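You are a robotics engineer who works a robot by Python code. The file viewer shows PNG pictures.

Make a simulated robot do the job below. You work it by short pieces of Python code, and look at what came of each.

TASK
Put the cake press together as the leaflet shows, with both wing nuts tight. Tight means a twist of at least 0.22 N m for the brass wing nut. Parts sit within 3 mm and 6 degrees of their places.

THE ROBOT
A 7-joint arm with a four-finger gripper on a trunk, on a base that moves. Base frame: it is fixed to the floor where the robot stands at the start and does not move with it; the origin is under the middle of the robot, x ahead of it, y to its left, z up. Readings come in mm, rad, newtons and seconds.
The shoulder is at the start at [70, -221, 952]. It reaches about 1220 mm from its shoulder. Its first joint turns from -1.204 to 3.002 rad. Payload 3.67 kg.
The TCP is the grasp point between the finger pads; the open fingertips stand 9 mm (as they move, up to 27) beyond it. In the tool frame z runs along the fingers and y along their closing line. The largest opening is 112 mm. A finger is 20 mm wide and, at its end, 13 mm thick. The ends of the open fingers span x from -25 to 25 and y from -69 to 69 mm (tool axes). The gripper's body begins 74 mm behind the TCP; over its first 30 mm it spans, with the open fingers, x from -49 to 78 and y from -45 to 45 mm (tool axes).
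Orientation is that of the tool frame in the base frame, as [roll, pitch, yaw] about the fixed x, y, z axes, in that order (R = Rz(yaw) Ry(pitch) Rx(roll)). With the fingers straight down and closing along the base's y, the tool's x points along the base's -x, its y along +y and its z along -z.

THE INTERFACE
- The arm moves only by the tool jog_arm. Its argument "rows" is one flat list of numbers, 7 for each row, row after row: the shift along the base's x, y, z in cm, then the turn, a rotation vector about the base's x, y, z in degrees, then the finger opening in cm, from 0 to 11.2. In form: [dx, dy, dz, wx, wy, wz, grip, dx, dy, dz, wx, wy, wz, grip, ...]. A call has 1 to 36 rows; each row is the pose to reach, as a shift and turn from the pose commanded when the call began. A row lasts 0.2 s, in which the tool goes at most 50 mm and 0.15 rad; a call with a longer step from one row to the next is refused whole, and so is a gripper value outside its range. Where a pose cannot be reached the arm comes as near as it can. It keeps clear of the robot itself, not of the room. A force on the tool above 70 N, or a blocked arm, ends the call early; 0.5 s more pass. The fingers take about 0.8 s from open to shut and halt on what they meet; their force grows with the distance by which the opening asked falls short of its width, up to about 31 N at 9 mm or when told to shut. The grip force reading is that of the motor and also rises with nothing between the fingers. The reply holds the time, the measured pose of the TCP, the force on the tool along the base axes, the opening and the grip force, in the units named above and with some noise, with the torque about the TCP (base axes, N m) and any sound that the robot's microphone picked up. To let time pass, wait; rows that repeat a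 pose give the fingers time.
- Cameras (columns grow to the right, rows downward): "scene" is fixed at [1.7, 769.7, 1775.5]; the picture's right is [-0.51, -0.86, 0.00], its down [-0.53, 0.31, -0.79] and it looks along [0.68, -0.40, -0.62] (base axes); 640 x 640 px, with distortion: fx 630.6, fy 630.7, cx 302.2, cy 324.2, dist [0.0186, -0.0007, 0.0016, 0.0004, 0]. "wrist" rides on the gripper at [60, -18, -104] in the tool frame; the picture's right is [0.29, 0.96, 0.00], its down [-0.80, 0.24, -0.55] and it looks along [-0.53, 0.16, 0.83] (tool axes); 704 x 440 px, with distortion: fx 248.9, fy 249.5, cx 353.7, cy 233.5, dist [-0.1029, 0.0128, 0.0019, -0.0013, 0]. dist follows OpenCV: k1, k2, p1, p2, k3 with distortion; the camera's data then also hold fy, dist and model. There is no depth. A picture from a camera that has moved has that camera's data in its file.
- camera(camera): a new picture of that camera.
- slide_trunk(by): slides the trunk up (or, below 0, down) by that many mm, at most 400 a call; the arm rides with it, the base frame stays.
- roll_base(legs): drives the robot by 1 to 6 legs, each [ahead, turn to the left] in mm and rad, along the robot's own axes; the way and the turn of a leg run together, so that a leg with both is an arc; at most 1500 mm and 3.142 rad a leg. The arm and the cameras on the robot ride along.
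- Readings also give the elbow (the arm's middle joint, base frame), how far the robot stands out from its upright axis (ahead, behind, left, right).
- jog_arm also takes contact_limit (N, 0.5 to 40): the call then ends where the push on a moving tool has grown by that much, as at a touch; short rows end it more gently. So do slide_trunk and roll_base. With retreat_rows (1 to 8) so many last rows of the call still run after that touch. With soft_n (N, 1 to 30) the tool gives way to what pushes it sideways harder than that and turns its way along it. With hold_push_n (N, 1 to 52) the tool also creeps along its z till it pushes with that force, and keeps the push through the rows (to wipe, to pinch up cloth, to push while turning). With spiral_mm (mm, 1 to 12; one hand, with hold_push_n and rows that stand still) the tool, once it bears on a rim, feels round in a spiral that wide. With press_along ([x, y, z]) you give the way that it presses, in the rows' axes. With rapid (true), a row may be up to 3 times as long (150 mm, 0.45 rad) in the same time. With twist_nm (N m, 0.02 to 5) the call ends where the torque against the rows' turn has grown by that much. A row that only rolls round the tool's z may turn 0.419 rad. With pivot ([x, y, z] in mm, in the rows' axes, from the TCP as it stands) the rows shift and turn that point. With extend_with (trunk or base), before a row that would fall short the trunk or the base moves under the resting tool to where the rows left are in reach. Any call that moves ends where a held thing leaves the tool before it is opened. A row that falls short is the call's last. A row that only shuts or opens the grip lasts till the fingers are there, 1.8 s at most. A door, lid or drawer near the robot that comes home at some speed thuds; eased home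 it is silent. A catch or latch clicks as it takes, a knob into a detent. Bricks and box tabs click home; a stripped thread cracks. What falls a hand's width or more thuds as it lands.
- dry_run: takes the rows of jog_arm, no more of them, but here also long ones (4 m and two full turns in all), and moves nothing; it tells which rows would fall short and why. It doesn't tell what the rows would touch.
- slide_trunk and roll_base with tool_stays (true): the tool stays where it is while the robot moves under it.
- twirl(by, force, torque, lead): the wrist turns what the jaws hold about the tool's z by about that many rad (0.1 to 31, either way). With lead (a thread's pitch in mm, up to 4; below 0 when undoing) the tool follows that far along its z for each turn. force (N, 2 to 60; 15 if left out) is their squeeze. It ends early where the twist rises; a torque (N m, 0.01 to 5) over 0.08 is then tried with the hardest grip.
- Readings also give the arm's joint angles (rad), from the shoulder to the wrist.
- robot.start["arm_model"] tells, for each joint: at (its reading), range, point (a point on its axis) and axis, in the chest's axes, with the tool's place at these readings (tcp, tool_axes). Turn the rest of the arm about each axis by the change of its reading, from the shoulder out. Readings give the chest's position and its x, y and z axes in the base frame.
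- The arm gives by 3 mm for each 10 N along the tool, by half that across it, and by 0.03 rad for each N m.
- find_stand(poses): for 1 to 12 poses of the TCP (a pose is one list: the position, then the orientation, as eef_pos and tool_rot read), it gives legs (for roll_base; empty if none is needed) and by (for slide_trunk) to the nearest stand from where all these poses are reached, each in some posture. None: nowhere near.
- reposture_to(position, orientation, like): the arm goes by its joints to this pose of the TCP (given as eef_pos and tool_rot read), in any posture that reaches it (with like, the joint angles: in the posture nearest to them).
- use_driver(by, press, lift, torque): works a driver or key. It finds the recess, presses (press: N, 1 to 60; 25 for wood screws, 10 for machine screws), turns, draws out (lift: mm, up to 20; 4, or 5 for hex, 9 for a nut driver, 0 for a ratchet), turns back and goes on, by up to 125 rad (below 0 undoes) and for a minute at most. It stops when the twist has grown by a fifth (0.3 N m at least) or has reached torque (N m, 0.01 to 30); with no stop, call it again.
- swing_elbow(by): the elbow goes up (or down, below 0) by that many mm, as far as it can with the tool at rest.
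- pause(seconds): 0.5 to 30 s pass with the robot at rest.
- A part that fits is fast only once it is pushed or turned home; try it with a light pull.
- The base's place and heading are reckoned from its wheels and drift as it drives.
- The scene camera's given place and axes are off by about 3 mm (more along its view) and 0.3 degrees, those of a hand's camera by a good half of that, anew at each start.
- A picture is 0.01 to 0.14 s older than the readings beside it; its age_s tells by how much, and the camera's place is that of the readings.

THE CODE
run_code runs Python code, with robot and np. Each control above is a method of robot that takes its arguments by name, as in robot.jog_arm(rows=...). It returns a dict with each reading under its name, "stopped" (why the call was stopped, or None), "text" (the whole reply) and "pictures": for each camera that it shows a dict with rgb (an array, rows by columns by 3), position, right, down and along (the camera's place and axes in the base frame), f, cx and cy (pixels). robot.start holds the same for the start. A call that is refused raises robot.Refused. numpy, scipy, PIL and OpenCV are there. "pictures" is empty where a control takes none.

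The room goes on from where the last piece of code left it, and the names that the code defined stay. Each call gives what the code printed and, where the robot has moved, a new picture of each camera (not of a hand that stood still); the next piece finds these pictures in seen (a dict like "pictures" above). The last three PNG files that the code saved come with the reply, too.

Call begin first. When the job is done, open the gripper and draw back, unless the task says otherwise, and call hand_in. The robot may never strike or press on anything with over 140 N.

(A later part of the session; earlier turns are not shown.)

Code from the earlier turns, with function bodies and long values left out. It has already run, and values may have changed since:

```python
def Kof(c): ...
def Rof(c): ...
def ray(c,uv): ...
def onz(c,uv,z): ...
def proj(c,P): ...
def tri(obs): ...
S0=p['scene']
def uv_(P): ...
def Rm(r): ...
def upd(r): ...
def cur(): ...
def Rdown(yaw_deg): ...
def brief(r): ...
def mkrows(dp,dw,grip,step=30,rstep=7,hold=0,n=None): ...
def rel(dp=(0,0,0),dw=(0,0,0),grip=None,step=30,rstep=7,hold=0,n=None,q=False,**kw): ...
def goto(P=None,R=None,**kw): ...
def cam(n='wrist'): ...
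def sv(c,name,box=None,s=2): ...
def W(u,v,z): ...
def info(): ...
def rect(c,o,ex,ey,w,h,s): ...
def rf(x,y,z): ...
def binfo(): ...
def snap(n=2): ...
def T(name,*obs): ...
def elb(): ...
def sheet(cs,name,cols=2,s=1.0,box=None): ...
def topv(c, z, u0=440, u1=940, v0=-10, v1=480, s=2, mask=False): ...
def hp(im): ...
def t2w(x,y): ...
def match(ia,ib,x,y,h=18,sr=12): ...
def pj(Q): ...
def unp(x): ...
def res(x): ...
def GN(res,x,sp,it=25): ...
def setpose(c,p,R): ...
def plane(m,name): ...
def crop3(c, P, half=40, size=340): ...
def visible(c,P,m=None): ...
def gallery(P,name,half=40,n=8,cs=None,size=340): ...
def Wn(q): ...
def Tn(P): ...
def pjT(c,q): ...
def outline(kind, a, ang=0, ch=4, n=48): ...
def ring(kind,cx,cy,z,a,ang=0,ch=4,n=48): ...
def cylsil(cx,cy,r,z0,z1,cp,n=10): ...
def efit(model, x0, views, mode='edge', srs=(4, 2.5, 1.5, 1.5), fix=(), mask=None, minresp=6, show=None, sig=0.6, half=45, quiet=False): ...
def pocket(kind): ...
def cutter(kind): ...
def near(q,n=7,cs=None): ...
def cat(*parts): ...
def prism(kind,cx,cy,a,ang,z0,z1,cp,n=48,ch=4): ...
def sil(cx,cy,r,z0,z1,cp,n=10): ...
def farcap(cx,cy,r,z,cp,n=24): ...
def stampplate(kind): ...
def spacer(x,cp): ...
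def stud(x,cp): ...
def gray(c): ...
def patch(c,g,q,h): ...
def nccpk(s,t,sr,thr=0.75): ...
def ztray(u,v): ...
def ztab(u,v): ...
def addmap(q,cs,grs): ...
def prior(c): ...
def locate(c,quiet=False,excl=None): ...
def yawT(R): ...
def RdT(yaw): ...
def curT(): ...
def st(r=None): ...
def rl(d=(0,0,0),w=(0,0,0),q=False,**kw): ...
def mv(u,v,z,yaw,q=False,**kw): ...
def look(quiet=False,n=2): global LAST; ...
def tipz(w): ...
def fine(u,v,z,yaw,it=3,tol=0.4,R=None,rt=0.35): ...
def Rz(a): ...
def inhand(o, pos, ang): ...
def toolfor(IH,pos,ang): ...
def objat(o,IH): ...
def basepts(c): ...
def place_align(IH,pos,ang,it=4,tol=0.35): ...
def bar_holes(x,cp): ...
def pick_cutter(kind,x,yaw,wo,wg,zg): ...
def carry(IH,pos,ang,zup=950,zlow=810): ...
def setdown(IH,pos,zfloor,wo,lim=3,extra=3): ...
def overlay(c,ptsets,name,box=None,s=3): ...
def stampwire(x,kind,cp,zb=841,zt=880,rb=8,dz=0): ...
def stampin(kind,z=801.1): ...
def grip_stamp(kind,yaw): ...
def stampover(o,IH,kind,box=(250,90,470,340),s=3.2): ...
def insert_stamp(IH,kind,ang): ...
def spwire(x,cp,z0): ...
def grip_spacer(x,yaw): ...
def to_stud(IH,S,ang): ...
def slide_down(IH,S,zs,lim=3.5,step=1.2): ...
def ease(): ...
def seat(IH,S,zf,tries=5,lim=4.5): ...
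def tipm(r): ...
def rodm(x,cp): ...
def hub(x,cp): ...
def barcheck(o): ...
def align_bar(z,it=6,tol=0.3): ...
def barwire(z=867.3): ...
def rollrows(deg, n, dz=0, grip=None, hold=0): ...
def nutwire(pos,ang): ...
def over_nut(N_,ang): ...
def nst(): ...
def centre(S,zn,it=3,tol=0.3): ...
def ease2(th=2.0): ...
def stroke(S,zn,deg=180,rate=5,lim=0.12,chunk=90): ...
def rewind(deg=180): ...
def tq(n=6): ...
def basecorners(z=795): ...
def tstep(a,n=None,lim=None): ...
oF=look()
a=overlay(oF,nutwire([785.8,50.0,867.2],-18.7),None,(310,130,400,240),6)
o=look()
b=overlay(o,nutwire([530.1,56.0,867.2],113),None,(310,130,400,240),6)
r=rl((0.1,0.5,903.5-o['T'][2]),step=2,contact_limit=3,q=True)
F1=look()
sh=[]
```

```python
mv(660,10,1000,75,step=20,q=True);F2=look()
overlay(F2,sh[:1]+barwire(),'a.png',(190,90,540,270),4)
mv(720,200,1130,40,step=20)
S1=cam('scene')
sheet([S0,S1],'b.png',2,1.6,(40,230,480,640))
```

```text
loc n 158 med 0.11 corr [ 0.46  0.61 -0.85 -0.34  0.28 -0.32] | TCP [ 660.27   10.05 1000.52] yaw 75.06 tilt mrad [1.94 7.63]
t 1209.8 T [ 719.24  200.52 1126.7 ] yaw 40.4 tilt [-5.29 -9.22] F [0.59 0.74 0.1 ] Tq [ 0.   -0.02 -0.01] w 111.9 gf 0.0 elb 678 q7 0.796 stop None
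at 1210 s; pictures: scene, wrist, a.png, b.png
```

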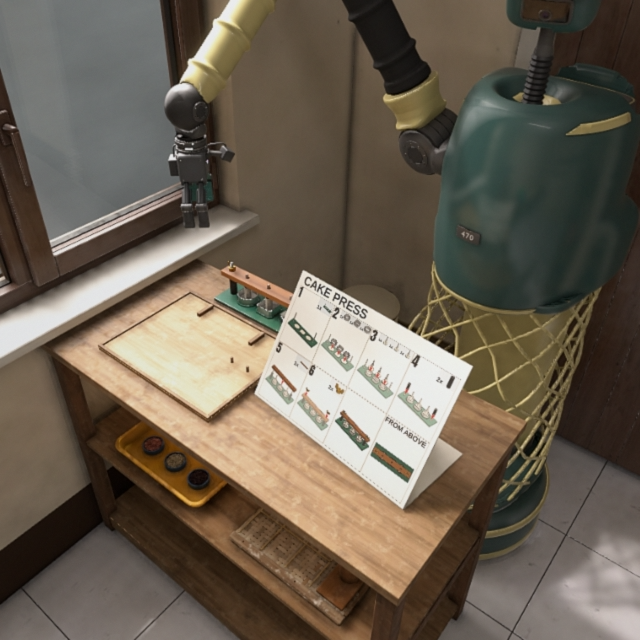

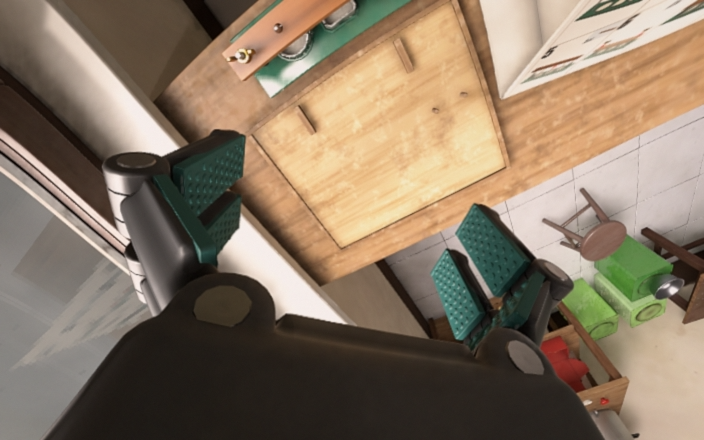

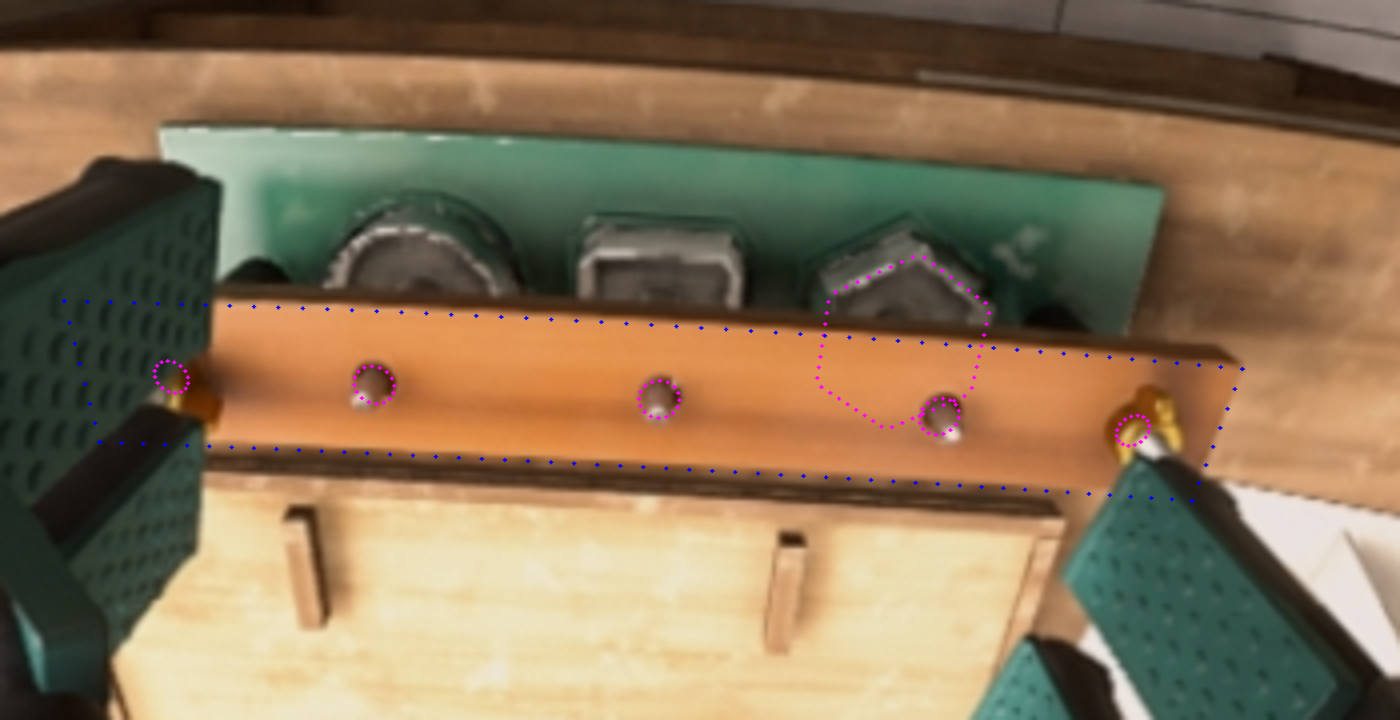

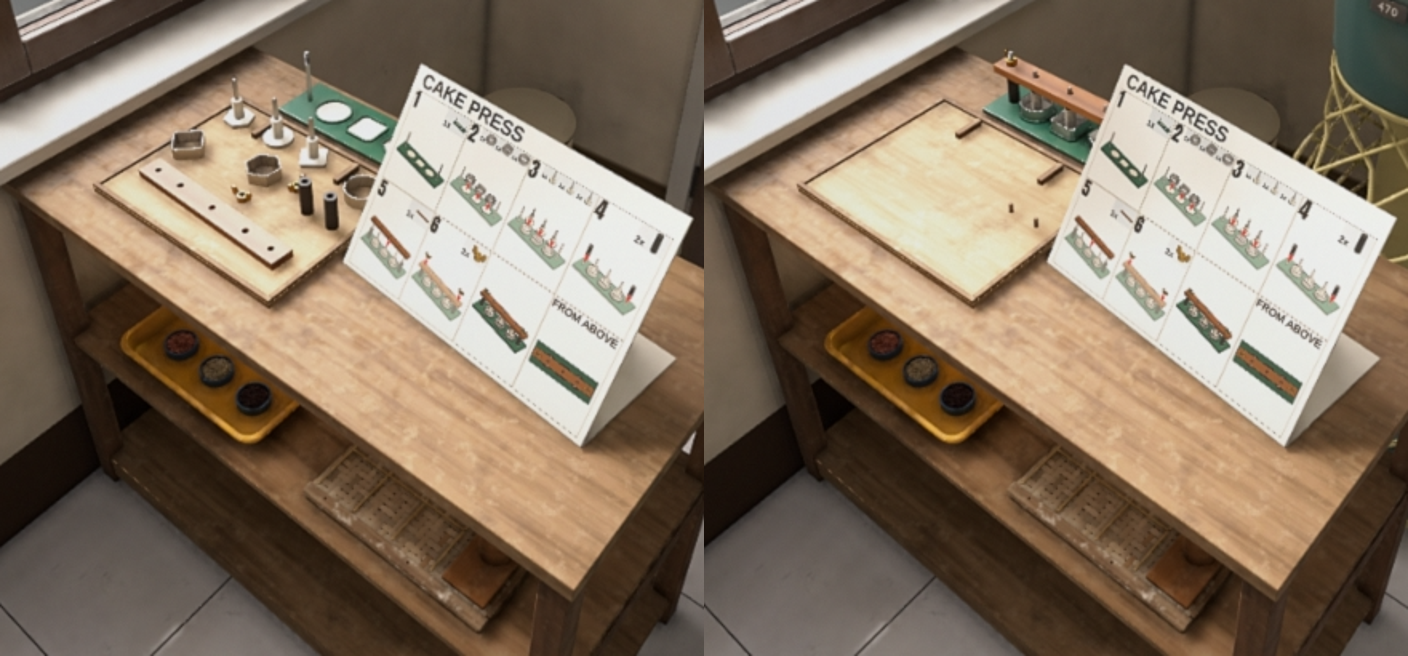

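Request:
hand_in()

```text
Handed in.
```

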